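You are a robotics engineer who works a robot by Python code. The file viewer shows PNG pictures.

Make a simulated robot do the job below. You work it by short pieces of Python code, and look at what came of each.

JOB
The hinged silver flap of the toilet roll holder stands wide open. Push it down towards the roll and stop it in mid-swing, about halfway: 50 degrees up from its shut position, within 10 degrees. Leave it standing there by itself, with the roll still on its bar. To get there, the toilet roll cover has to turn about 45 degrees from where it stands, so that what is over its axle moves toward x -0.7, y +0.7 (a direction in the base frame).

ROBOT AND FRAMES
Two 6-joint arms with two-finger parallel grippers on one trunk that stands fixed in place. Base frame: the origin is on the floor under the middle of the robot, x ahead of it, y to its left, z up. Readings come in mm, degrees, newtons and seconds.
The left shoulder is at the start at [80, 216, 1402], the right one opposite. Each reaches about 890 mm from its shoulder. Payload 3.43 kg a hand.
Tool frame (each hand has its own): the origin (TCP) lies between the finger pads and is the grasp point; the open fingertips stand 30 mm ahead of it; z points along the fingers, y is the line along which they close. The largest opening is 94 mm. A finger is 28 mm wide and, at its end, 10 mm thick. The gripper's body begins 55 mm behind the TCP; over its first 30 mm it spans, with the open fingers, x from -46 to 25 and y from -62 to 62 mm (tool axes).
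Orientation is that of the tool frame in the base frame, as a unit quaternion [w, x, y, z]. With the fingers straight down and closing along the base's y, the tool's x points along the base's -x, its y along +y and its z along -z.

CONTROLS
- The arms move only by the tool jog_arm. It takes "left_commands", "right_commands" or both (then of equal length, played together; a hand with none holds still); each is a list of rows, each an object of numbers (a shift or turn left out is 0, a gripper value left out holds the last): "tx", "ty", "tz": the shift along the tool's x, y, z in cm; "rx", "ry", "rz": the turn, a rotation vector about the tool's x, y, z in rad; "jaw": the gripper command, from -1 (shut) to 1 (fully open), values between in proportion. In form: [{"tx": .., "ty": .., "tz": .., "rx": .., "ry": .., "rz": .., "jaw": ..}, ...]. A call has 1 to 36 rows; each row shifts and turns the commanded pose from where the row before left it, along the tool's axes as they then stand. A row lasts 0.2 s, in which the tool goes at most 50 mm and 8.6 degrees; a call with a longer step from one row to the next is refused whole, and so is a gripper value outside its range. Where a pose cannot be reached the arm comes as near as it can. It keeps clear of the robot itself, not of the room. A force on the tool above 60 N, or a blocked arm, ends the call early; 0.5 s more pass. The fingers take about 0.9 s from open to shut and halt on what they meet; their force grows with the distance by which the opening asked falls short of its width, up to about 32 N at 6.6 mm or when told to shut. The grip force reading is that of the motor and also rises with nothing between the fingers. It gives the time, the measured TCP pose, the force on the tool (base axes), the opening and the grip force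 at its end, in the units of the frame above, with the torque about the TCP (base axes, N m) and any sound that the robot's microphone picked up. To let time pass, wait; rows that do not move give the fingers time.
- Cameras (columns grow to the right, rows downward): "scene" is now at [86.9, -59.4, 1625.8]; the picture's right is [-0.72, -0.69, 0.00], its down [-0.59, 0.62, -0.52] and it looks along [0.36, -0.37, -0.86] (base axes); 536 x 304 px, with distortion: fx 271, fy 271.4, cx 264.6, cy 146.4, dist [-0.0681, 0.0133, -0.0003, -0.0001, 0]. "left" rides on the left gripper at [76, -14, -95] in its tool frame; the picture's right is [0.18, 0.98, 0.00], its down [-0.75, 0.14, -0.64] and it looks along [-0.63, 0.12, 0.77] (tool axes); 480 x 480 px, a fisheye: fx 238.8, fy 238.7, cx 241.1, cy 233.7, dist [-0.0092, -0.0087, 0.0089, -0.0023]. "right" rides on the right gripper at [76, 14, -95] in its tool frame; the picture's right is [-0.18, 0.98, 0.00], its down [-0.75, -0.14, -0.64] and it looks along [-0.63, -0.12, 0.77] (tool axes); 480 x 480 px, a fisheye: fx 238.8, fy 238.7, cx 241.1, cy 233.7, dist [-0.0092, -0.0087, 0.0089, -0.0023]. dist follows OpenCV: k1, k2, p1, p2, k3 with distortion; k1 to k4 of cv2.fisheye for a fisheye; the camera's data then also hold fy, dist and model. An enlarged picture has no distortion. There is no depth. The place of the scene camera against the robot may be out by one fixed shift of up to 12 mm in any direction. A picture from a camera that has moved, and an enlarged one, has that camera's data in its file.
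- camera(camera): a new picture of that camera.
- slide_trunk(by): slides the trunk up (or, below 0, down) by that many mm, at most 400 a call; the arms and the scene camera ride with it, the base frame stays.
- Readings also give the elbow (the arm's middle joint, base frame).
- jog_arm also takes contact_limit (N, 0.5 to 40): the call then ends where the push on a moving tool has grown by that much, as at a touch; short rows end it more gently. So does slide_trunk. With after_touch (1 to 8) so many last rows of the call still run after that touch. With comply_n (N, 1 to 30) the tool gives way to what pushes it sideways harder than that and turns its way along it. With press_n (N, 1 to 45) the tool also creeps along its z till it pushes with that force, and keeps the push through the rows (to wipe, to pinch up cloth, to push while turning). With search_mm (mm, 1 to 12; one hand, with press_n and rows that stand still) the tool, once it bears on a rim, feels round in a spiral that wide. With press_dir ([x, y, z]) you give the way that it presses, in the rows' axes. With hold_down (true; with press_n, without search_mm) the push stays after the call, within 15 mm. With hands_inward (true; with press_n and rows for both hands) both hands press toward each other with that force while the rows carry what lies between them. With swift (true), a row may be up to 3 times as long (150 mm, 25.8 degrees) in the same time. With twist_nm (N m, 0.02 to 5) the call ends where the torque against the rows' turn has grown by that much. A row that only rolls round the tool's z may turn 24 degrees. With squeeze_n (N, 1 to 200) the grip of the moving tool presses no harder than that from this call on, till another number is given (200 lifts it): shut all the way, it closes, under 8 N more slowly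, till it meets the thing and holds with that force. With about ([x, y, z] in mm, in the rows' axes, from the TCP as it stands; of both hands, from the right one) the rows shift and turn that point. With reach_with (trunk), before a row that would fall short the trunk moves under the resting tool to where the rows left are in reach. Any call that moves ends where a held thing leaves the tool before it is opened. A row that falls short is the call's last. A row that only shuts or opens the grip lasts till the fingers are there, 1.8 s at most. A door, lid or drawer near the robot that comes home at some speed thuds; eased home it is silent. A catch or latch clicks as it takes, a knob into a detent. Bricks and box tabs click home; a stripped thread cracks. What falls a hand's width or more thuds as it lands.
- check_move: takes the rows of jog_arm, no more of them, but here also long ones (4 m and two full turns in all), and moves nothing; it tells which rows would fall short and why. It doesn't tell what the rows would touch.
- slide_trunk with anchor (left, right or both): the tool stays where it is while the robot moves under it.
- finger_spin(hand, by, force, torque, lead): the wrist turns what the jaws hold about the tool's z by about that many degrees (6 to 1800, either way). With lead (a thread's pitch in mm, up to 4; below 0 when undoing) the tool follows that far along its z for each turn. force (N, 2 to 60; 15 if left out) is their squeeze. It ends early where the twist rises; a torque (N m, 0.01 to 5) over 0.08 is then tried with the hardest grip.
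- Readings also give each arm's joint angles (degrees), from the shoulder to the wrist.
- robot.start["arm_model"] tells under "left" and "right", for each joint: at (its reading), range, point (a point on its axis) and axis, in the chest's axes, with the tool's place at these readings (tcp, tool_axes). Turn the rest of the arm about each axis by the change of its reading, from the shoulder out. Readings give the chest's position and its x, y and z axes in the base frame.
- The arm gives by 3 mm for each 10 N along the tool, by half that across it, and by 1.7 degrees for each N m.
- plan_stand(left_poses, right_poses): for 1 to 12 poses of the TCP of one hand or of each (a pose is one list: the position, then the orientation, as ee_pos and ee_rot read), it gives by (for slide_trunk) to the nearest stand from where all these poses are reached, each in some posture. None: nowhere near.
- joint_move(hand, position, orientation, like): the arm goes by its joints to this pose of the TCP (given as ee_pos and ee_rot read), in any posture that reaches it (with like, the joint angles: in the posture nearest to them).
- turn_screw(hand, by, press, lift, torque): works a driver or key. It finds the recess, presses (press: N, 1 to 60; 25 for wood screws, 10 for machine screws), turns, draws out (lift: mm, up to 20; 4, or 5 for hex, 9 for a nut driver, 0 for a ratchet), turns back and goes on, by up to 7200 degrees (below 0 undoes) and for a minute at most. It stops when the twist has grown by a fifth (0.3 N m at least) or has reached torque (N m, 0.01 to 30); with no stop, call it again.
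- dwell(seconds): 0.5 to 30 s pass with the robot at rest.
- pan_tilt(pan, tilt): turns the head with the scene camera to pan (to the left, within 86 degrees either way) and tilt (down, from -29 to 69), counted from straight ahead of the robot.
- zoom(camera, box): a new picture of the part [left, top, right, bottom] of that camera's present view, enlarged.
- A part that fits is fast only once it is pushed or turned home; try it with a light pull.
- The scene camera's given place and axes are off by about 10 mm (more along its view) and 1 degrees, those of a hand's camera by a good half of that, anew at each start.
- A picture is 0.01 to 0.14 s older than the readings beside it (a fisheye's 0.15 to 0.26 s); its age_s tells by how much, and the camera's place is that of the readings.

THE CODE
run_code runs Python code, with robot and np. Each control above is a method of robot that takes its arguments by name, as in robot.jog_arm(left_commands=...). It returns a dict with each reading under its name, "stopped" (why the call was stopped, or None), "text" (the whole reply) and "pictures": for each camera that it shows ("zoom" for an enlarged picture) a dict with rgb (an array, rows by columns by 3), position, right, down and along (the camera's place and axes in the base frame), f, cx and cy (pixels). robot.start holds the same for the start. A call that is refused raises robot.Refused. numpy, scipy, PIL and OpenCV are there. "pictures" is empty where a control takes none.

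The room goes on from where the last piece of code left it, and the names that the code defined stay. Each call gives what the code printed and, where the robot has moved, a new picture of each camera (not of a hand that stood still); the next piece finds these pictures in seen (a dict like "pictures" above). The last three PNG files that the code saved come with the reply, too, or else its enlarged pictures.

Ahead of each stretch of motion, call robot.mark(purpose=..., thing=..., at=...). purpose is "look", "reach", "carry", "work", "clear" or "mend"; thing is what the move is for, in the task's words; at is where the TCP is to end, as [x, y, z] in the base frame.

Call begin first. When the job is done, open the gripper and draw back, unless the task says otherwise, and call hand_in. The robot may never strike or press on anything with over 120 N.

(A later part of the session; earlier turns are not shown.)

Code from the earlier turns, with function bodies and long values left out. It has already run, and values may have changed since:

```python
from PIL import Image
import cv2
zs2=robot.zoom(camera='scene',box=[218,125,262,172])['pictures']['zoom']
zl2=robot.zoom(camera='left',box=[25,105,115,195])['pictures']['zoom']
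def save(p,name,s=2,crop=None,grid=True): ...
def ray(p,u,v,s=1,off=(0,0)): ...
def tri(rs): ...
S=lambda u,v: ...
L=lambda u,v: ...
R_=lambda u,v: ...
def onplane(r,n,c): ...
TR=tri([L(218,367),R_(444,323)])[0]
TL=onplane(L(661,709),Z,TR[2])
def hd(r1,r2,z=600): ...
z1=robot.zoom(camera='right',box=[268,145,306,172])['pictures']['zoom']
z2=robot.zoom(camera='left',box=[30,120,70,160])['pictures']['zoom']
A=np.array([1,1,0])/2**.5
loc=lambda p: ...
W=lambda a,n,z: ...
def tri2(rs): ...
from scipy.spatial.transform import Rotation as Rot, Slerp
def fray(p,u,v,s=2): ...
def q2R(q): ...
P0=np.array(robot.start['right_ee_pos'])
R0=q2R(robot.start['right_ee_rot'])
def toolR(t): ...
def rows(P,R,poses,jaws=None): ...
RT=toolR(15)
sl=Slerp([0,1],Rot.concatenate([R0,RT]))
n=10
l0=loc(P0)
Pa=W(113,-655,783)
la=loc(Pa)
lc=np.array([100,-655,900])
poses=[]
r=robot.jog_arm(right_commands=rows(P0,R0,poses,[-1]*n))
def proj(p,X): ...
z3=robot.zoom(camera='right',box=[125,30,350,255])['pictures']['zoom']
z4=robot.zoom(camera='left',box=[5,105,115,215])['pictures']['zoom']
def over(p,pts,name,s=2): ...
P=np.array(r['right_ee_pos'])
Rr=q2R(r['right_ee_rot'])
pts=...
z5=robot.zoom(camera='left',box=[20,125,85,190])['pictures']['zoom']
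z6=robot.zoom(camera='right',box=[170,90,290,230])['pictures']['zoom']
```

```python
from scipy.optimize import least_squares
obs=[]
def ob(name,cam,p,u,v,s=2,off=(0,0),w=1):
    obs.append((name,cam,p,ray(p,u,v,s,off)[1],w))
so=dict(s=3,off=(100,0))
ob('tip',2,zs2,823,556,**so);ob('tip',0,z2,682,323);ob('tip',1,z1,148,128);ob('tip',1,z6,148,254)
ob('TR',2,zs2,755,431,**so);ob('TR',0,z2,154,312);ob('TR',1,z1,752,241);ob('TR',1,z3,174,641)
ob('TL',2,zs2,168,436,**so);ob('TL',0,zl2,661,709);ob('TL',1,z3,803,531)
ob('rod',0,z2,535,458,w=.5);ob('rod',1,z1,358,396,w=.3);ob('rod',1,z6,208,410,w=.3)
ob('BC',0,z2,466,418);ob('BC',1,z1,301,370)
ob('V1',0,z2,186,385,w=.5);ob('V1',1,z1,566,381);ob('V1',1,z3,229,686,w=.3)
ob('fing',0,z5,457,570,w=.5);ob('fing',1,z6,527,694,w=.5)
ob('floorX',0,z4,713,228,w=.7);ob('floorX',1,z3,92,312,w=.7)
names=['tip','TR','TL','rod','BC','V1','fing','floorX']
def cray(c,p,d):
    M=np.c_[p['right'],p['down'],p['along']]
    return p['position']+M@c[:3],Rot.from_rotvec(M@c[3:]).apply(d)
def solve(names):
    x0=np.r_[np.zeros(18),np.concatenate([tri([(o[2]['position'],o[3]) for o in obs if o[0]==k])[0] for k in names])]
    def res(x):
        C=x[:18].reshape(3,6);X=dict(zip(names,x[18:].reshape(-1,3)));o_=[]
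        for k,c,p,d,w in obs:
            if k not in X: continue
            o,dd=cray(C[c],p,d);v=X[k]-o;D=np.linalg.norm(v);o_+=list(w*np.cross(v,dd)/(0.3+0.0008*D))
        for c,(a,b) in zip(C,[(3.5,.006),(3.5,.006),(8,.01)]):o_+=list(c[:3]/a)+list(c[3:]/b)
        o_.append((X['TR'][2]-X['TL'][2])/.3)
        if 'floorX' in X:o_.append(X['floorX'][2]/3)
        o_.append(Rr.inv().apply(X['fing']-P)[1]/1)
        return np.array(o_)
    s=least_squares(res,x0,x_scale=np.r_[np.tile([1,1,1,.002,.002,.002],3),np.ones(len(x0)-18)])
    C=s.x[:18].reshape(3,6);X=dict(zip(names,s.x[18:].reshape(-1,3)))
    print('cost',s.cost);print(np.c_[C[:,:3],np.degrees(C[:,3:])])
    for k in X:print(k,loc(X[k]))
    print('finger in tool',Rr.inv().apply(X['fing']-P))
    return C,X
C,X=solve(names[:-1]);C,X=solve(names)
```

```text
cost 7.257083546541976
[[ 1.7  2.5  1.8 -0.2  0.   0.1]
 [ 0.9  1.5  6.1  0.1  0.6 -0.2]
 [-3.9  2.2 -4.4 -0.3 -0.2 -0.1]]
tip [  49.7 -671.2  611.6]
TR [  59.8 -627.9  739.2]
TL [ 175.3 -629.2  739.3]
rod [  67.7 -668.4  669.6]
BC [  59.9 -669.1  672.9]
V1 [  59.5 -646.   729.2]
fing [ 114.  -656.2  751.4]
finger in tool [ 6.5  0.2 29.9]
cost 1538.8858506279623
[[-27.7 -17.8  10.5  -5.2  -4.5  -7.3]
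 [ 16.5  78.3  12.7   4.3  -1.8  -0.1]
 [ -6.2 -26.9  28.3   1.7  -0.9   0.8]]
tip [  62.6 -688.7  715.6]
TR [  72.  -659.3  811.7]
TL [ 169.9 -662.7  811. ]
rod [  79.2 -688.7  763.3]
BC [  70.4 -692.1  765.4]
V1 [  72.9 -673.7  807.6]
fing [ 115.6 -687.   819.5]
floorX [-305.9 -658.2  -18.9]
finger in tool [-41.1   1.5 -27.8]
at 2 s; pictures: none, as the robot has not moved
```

```python
C,X=solve(names[:-1])
H=np.array([-669.,669.]);ft=np.array([7,0,30.])
def tcp(nz): return W(115,*nz)-RT.apply(ft)
path=[np.array([-651,746.]),np.array([-644.5,739.])]
for th in np.linspace(64.5,20.5,9):
    path.append(H+72*np.array([np.cos(np.radians(th)),np.sin(np.radians(th))]))
poses=[(tcp(p),RT) for p in path]
cmd=rows(Pa,RT,poses)
ck=robot.check_move(right_commands=cmd)['text'];print(ck)
if 'every row is in reach' in ck:
    robot.mark(purpose='work',thing='silver flap of the toilet roll holder',at=poses[-1][0].tolist())
    r2=robot.jog_arm(right_commands=cmd,contact_limit=15)
    print(r2['text']);print(loc(np.array(r2['right_ee_pos'])),loc(poses[-1][0]))
    z7=robot.zoom(camera='right',box=[110,50,370,310])['pictures']['zoom']
    z8=robot.zoom(camera='left',box=[25,105,115,195])['pictures']['zoom']
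    over(z7,[],'a.png');over(z8,[],'b.png')
```

```text
cost 7.257083546541976
[[ 1.7  2.5  1.8 -0.2  0.   0.1]
 [ 0.9  1.5  6.1  0.1  0.6 -0.2]
 [-3.9  2.2 -4.4 -0.3 -0.2 -0.1]]
tip [  49.7 -671.2  611.6]
TR [  59.8 -627.9  739.2]
TL [ 175.3 -629.2  739.3]
rod [  67.7 -668.4  669.6]
BC [  59.9 -669.1  672.9]
V1 [  59.5 -646.   729.2]
fing [ 114.  -656.2  751.4]
finger in tool [ 6.5  0.2 29.9]
every row is in reach
t: 6.2
left_ee_pos: [458.7, -42.2, 965.8]
left_ee_rot: [0.0, 0.0, 1.0, 0.0]
left_contact_force: [-0.7, -0.9, -0.7]
left_torque: [-0.01, 0.03, 0.03]
left_opening: 94.1
left_grasp_force: 0.1
left_joint angles: [-34.3, 19.3, 0.0, 95.5, 0.0, -114.8, 34.3]
left_elbow: [207.1, 127.7, 1072.5]
right_ee_pos: [506.4, -344.2, 724.9]
right_ee_rot: [0.121, 0.38, 0.916, -0.054]
right_contact_force: [0.4, -0.2, 0.2]
right_torque: [0.0, -0.02, -0.01]
right_opening: 0.0
right_grasp_force: 22.1
right_joint angles: [12.8, 11.3, 0.0, 61.0, -9.6, -59.9, 36.2]
right_elbow: [183.2, -238.2, 1052.9]
right joints allow a turn about the tool's z of: [130.0, -200.0]
trunk travel left (down, up): [-734.0, 106.0]
chest position: [0.5, 0.9, 1402.1]
chest axes: [[1.0, 0.0, -0.0002], [0.0, 1.0, 0.0001], [0.0002, -0.0001, 1.0]]
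head pan, tilt: [-46.3, 58.9]
[ 114.7 -601.5  724.9] [ 115.  -600.6  725. ]
at 6 s; pictures: scene, right, a.png, b.png
```

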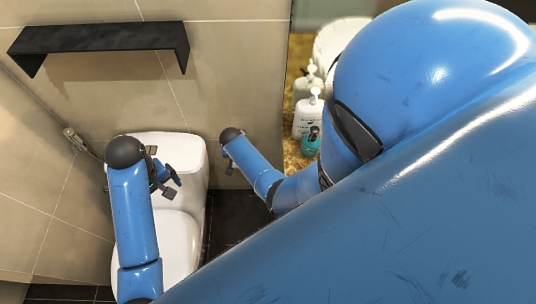

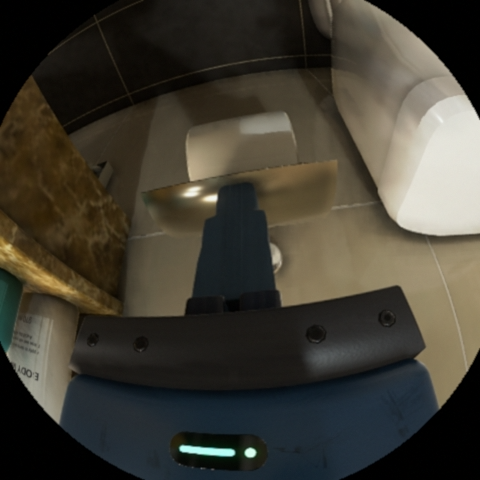

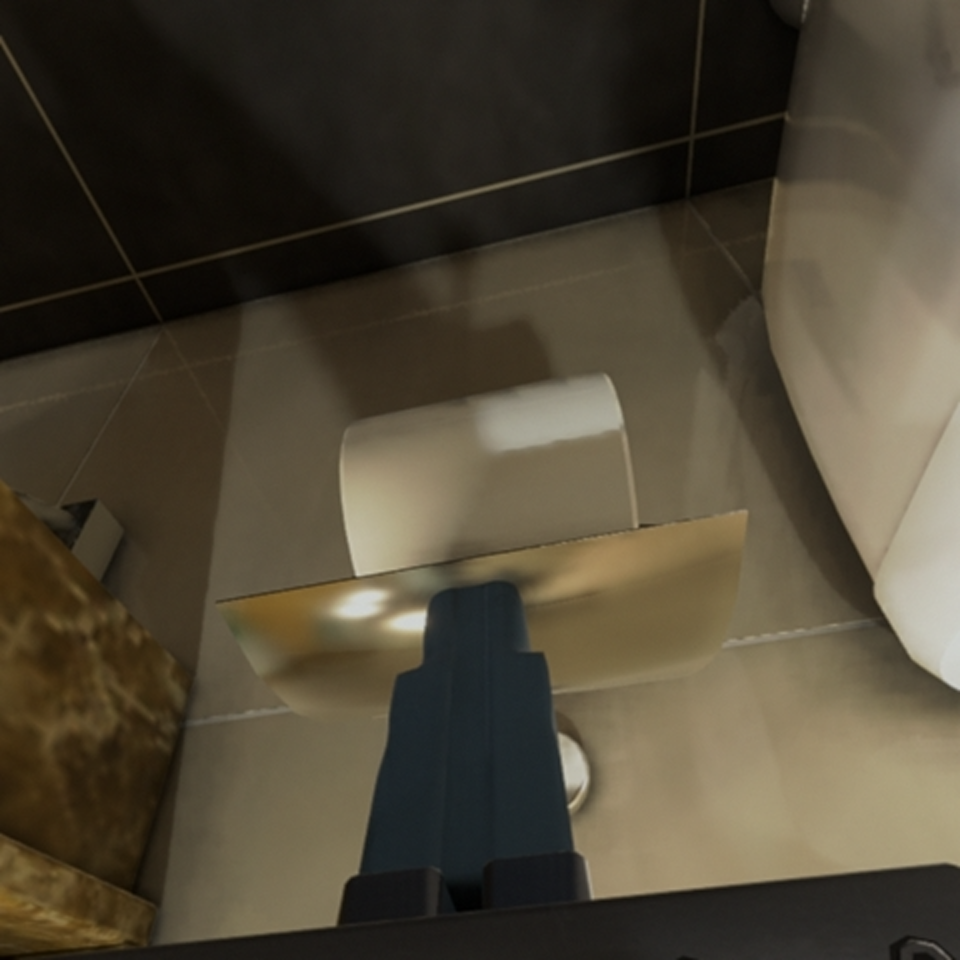

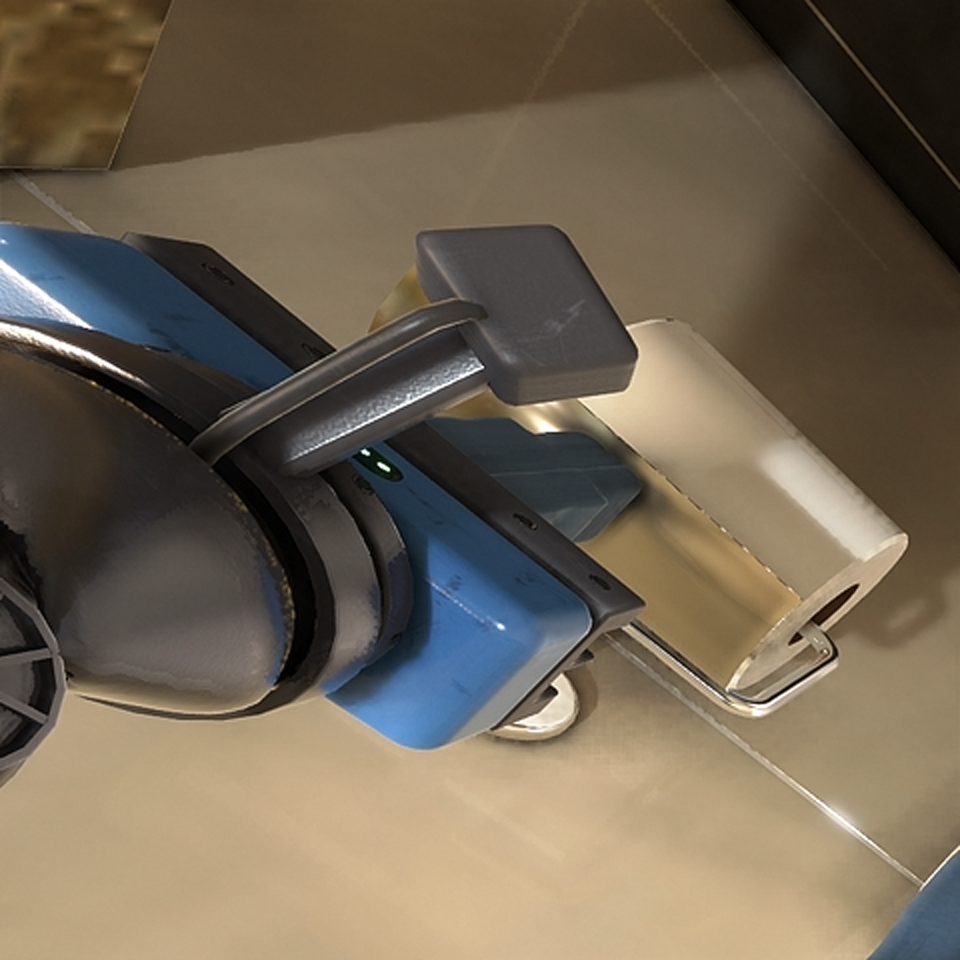

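```python
def cr(c,p,u,v,s=2,off=(0,0)): return cray(C[c],p,ray(p,u,v,s,off)[1])
def ang(x):
    l=loc(x)[1:]-H;return np.degrees(np.arctan2(l[1],l[0])),np.linalg.norm(l)
def rep(k,x): print(k,loc(x),'turned %.1f  radius %.1f'%(ang(X[k])[0]-ang(x)[0],ang(x)[1]))
rep('TR',onplane(cr(1,z7,216,602),A,X['TR']@A))
rep('TL',onplane(cr(1,z7,747,510),A,X['TL']@A))
rep('TL',tri([cr(1,z7,747,510),cr(0,z8,801,599)])[0])
```

```text
TR [  59.8 -588.8  699.9] turned 38.6  radius 86.0
TL [ 175.3 -594.4  692. ] turned 43.3  radius 78.1
TL [ 174.7 -592.3  693.1] turned 43.0  radius 80.4
at 6 s; pictures: none, as the robot has not moved
```

```python
def turn(k,rr):
    a0,r0=ang(X[k]);o,d=rr;o=loc(o)[1:];d=loc(d)[1:];d/=np.linalg.norm(d)
    ts=np.arange(0,80,.1);p=H+r0*np.c_[np.cos(np.radians(a0-ts)),np.sin(np.radians(a0-ts))]-o
    return ts[np.argmin(abs(p[:,0]*d[1]-p[:,1]*d[0]))]
ts=[turn('TR',cr(1,z7,216,602)),turn('TL',cr(1,z7,747,510)),turn('TL',cr(0,z8,801,599))];print(ts)
if 41<=np.mean(ts)<=49:
    Pe=poses[-1][0];Pc=W(95,-590,860)
    ps=[]
    for i in range(1,8):
        s=i/7;s=s*s*(3-2*s);ps.append((Pe+(Pc-Pe)*s,RT))
    robot.mark(purpose='clear',thing='silver flap of the toilet roll holder',at=Pc.tolist())
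    r3=robot.jog_arm(right_commands=rows(Pe,RT,ps,[-1,-1,1,1,1,1,1]))
    print(r3['text'])
    z9=robot.zoom(camera='right',box=[150,60,310,220])['pictures']['zoom']
    z10=robot.zoom(camera='left',box=[25,105,115,195])['pictures']['zoom']
    def rotp(x,t):
        a0,r0=ang(x);return W(x@A,*(H+r0*np.array([np.cos(np.radians(a0-t)),np.sin(np.radians(a0-t))])))
    pp=[rotp(X[k],t) for k in('TR','TL') for t in (35,45,55)]
    def corr(c,p):
        q=dict(p);M=np.c_[p['right'],p['down'],p['along']];rr=Rot.from_rotvec(M@C[c][3:])
        q['position']=p['position']+M@C[c][:3]
        for k in('right','down','along'):q[k]=rr.apply(p[k])
        return q
    over(corr(1,z9),pp,'a.png');over(corr(0,z10),pp,'b.png')
```

```text
[np.float64(40.400000000000006), np.float64(42.1), np.float64(43.6)]
t: 8.0
left_ee_pos: [458.7, -42.2, 965.8]
left_ee_rot: [0.0, 0.0, 1.0, 0.0]
left_contact_force: [0.1, -0.4, -0.5]
left_torque: [-0.01, 0.03, -0.01]
left_opening: 94.1
left_grasp_force: 0.1
left_joint angles: [-34.3, 19.3, 0.0, 95.5, 0.0, -114.8, 34.3]
left_elbow: [207.1, 127.7, 1072.5]
right_ee_pos: [487.1, -350.5, 859.8]
right_ee_rot: [0.124, 0.378, 0.916, -0.051]
right_contact_force: [-0.5, 0.3, -0.5]
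right_torque: [0.02, 0.0, -0.02]
right_opening: 93.3
right_grasp_force: 0.0
right_joint angles: [14.7, 3.7, 0.0, 95.6, -7.6, -86.0, 29.9]
right_elbow: [136.0, -233.2, 1040.9]
right joints allow a turn about the tool's z of: [140.0, -200.0]
trunk travel left (down, up): [-734.0, 106.0]
chest position: [0.5, 0.9, 1402.1]
chest axes: [[1.0, 0.0, -0.0002], [0.0, 1.0, 0.0], [0.0002, 0.0, 1.0]]
head pan, tilt: [-46.3, 58.9]
at 8 s; pictures: scene, right, a.png, b.png
```

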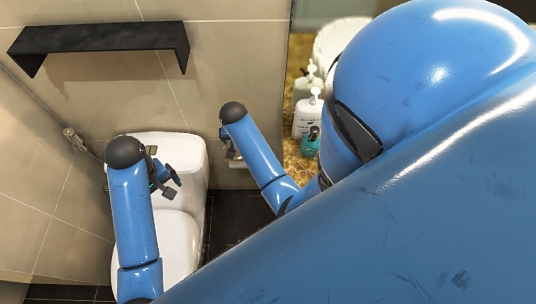

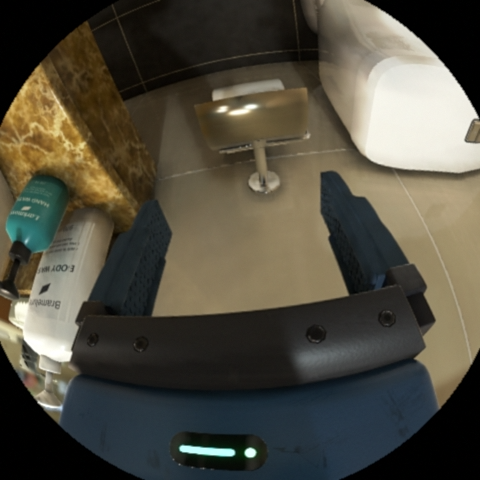

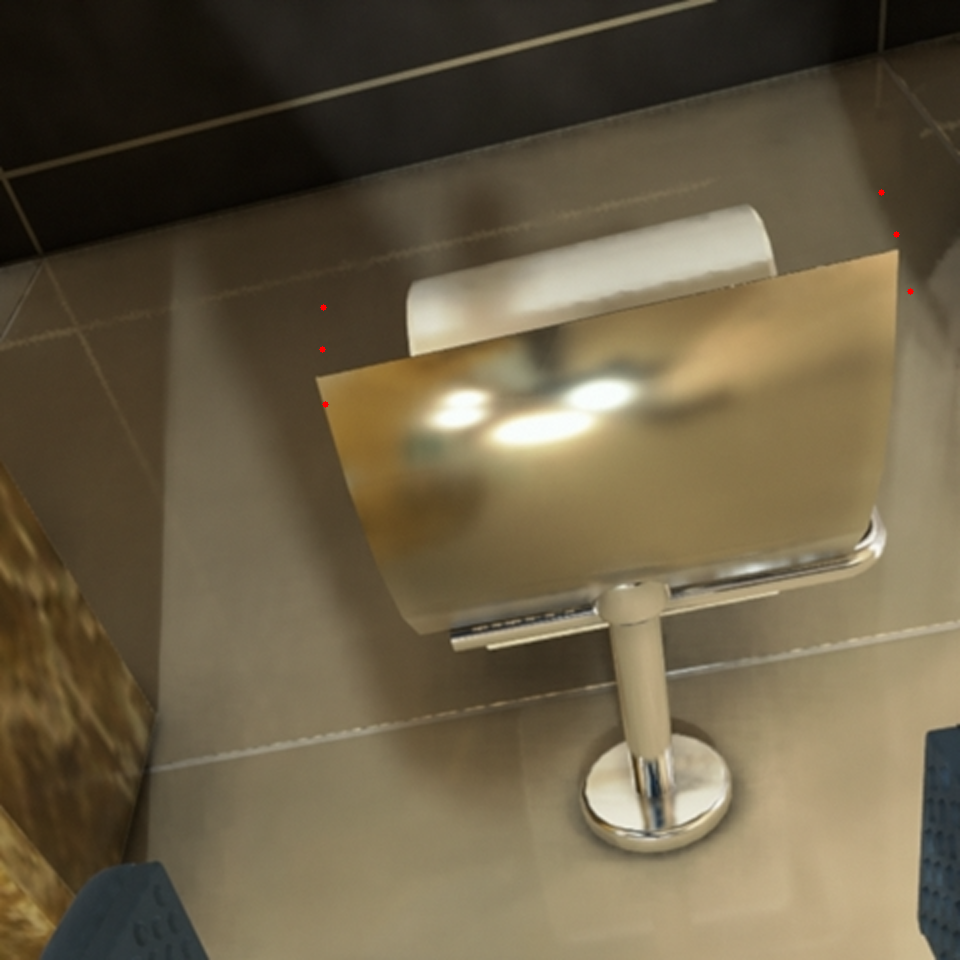

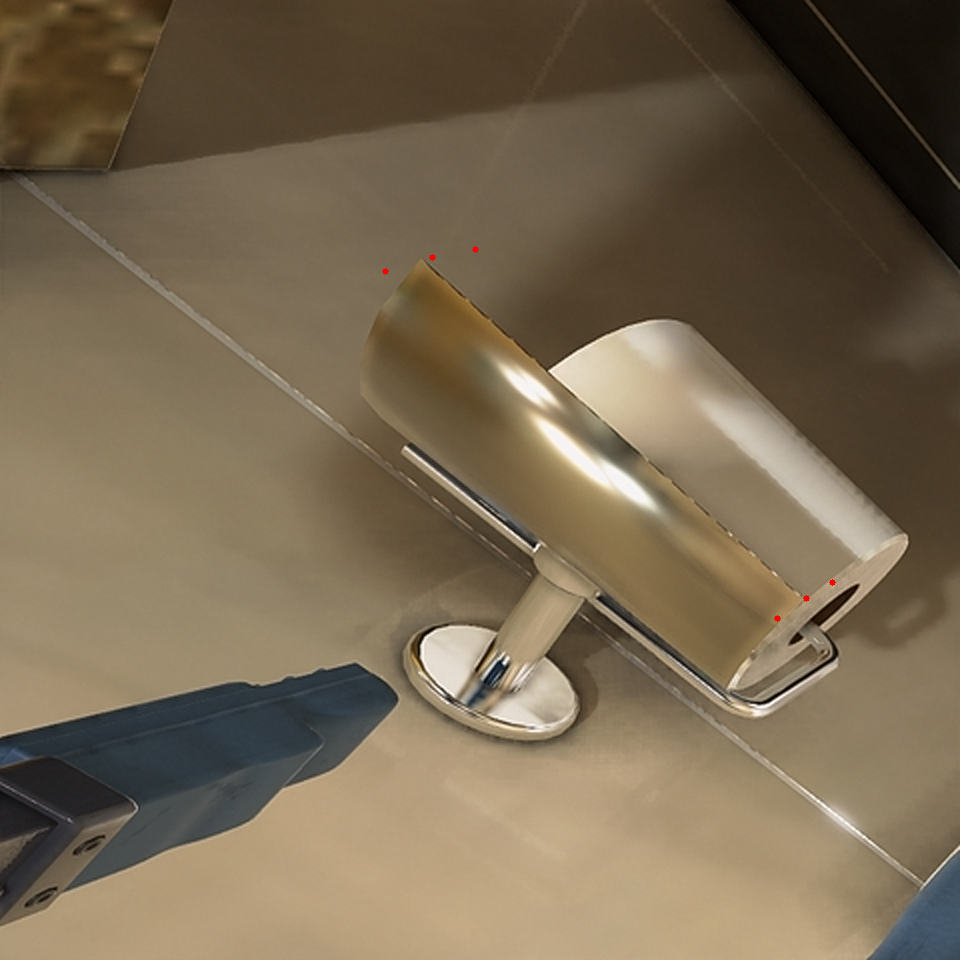

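```python
ob('TR2',1,z7,216,602);ob('TR2',1,z9,316,377);ob('TR2',0,z10,423,259)
ob('TL2',1,z7,747,510);ob('TL2',1,z9,898,249);ob('TL2',0,z10,801,599)
ob('rod',1,z9,452,641,w=.6);ob('rod',0,z10,407,449,w=.5)
C,X=solve(names[:-1]+['TR2','TL2'])
H=loc(X['rod'])[1:]
for k in('TR','TL'):print(k,ang(X[k]),ang(X[k+'2']),ang(X[k])[0]-ang(X[k+'2'])[0])
```

```text
cost 28.059732462549764
[[-2.6  3.1  0.9 -0.   0.1 -0.2]
 [ 0.2  4.8  7.5  0.4  0.6 -0.6]
 [-3.5  0.7 -2.3 -0.2 -0.2 -0.1]]
tip [  48.3 -672.4  616. ]
TR [  58.7 -629.9  742.6]
TL [ 173.1 -630.4  742.6]
rod [  65.9 -671.7  676.4]
BC [  58.3 -670.4  677.9]
V1 [  58.3 -647.7  732.8]
fing [ 114.  -651.8  760.4]
TR2 [  56.7 -593.9  698.3]
TL2 [ 172.3 -593.1  697.4]
finger in tool [ 8.4  0.1 20. ]
TR (np.float64(57.72664077660407), np.float64(78.27564176736408)) (np.float64(15.75103070754488), np.float64(80.80066515666961)) 41.975610069059194
TL (np.float64(58.10356489623447), np.float64(78.01266701607905)) (np.float64(15.006176978073732), np.float64(81.29651469900999)) 43.097387918160734
at 8 s; pictures: none, as the robot has not moved
```

Request:
hand_in()

```text
Handed in.
```

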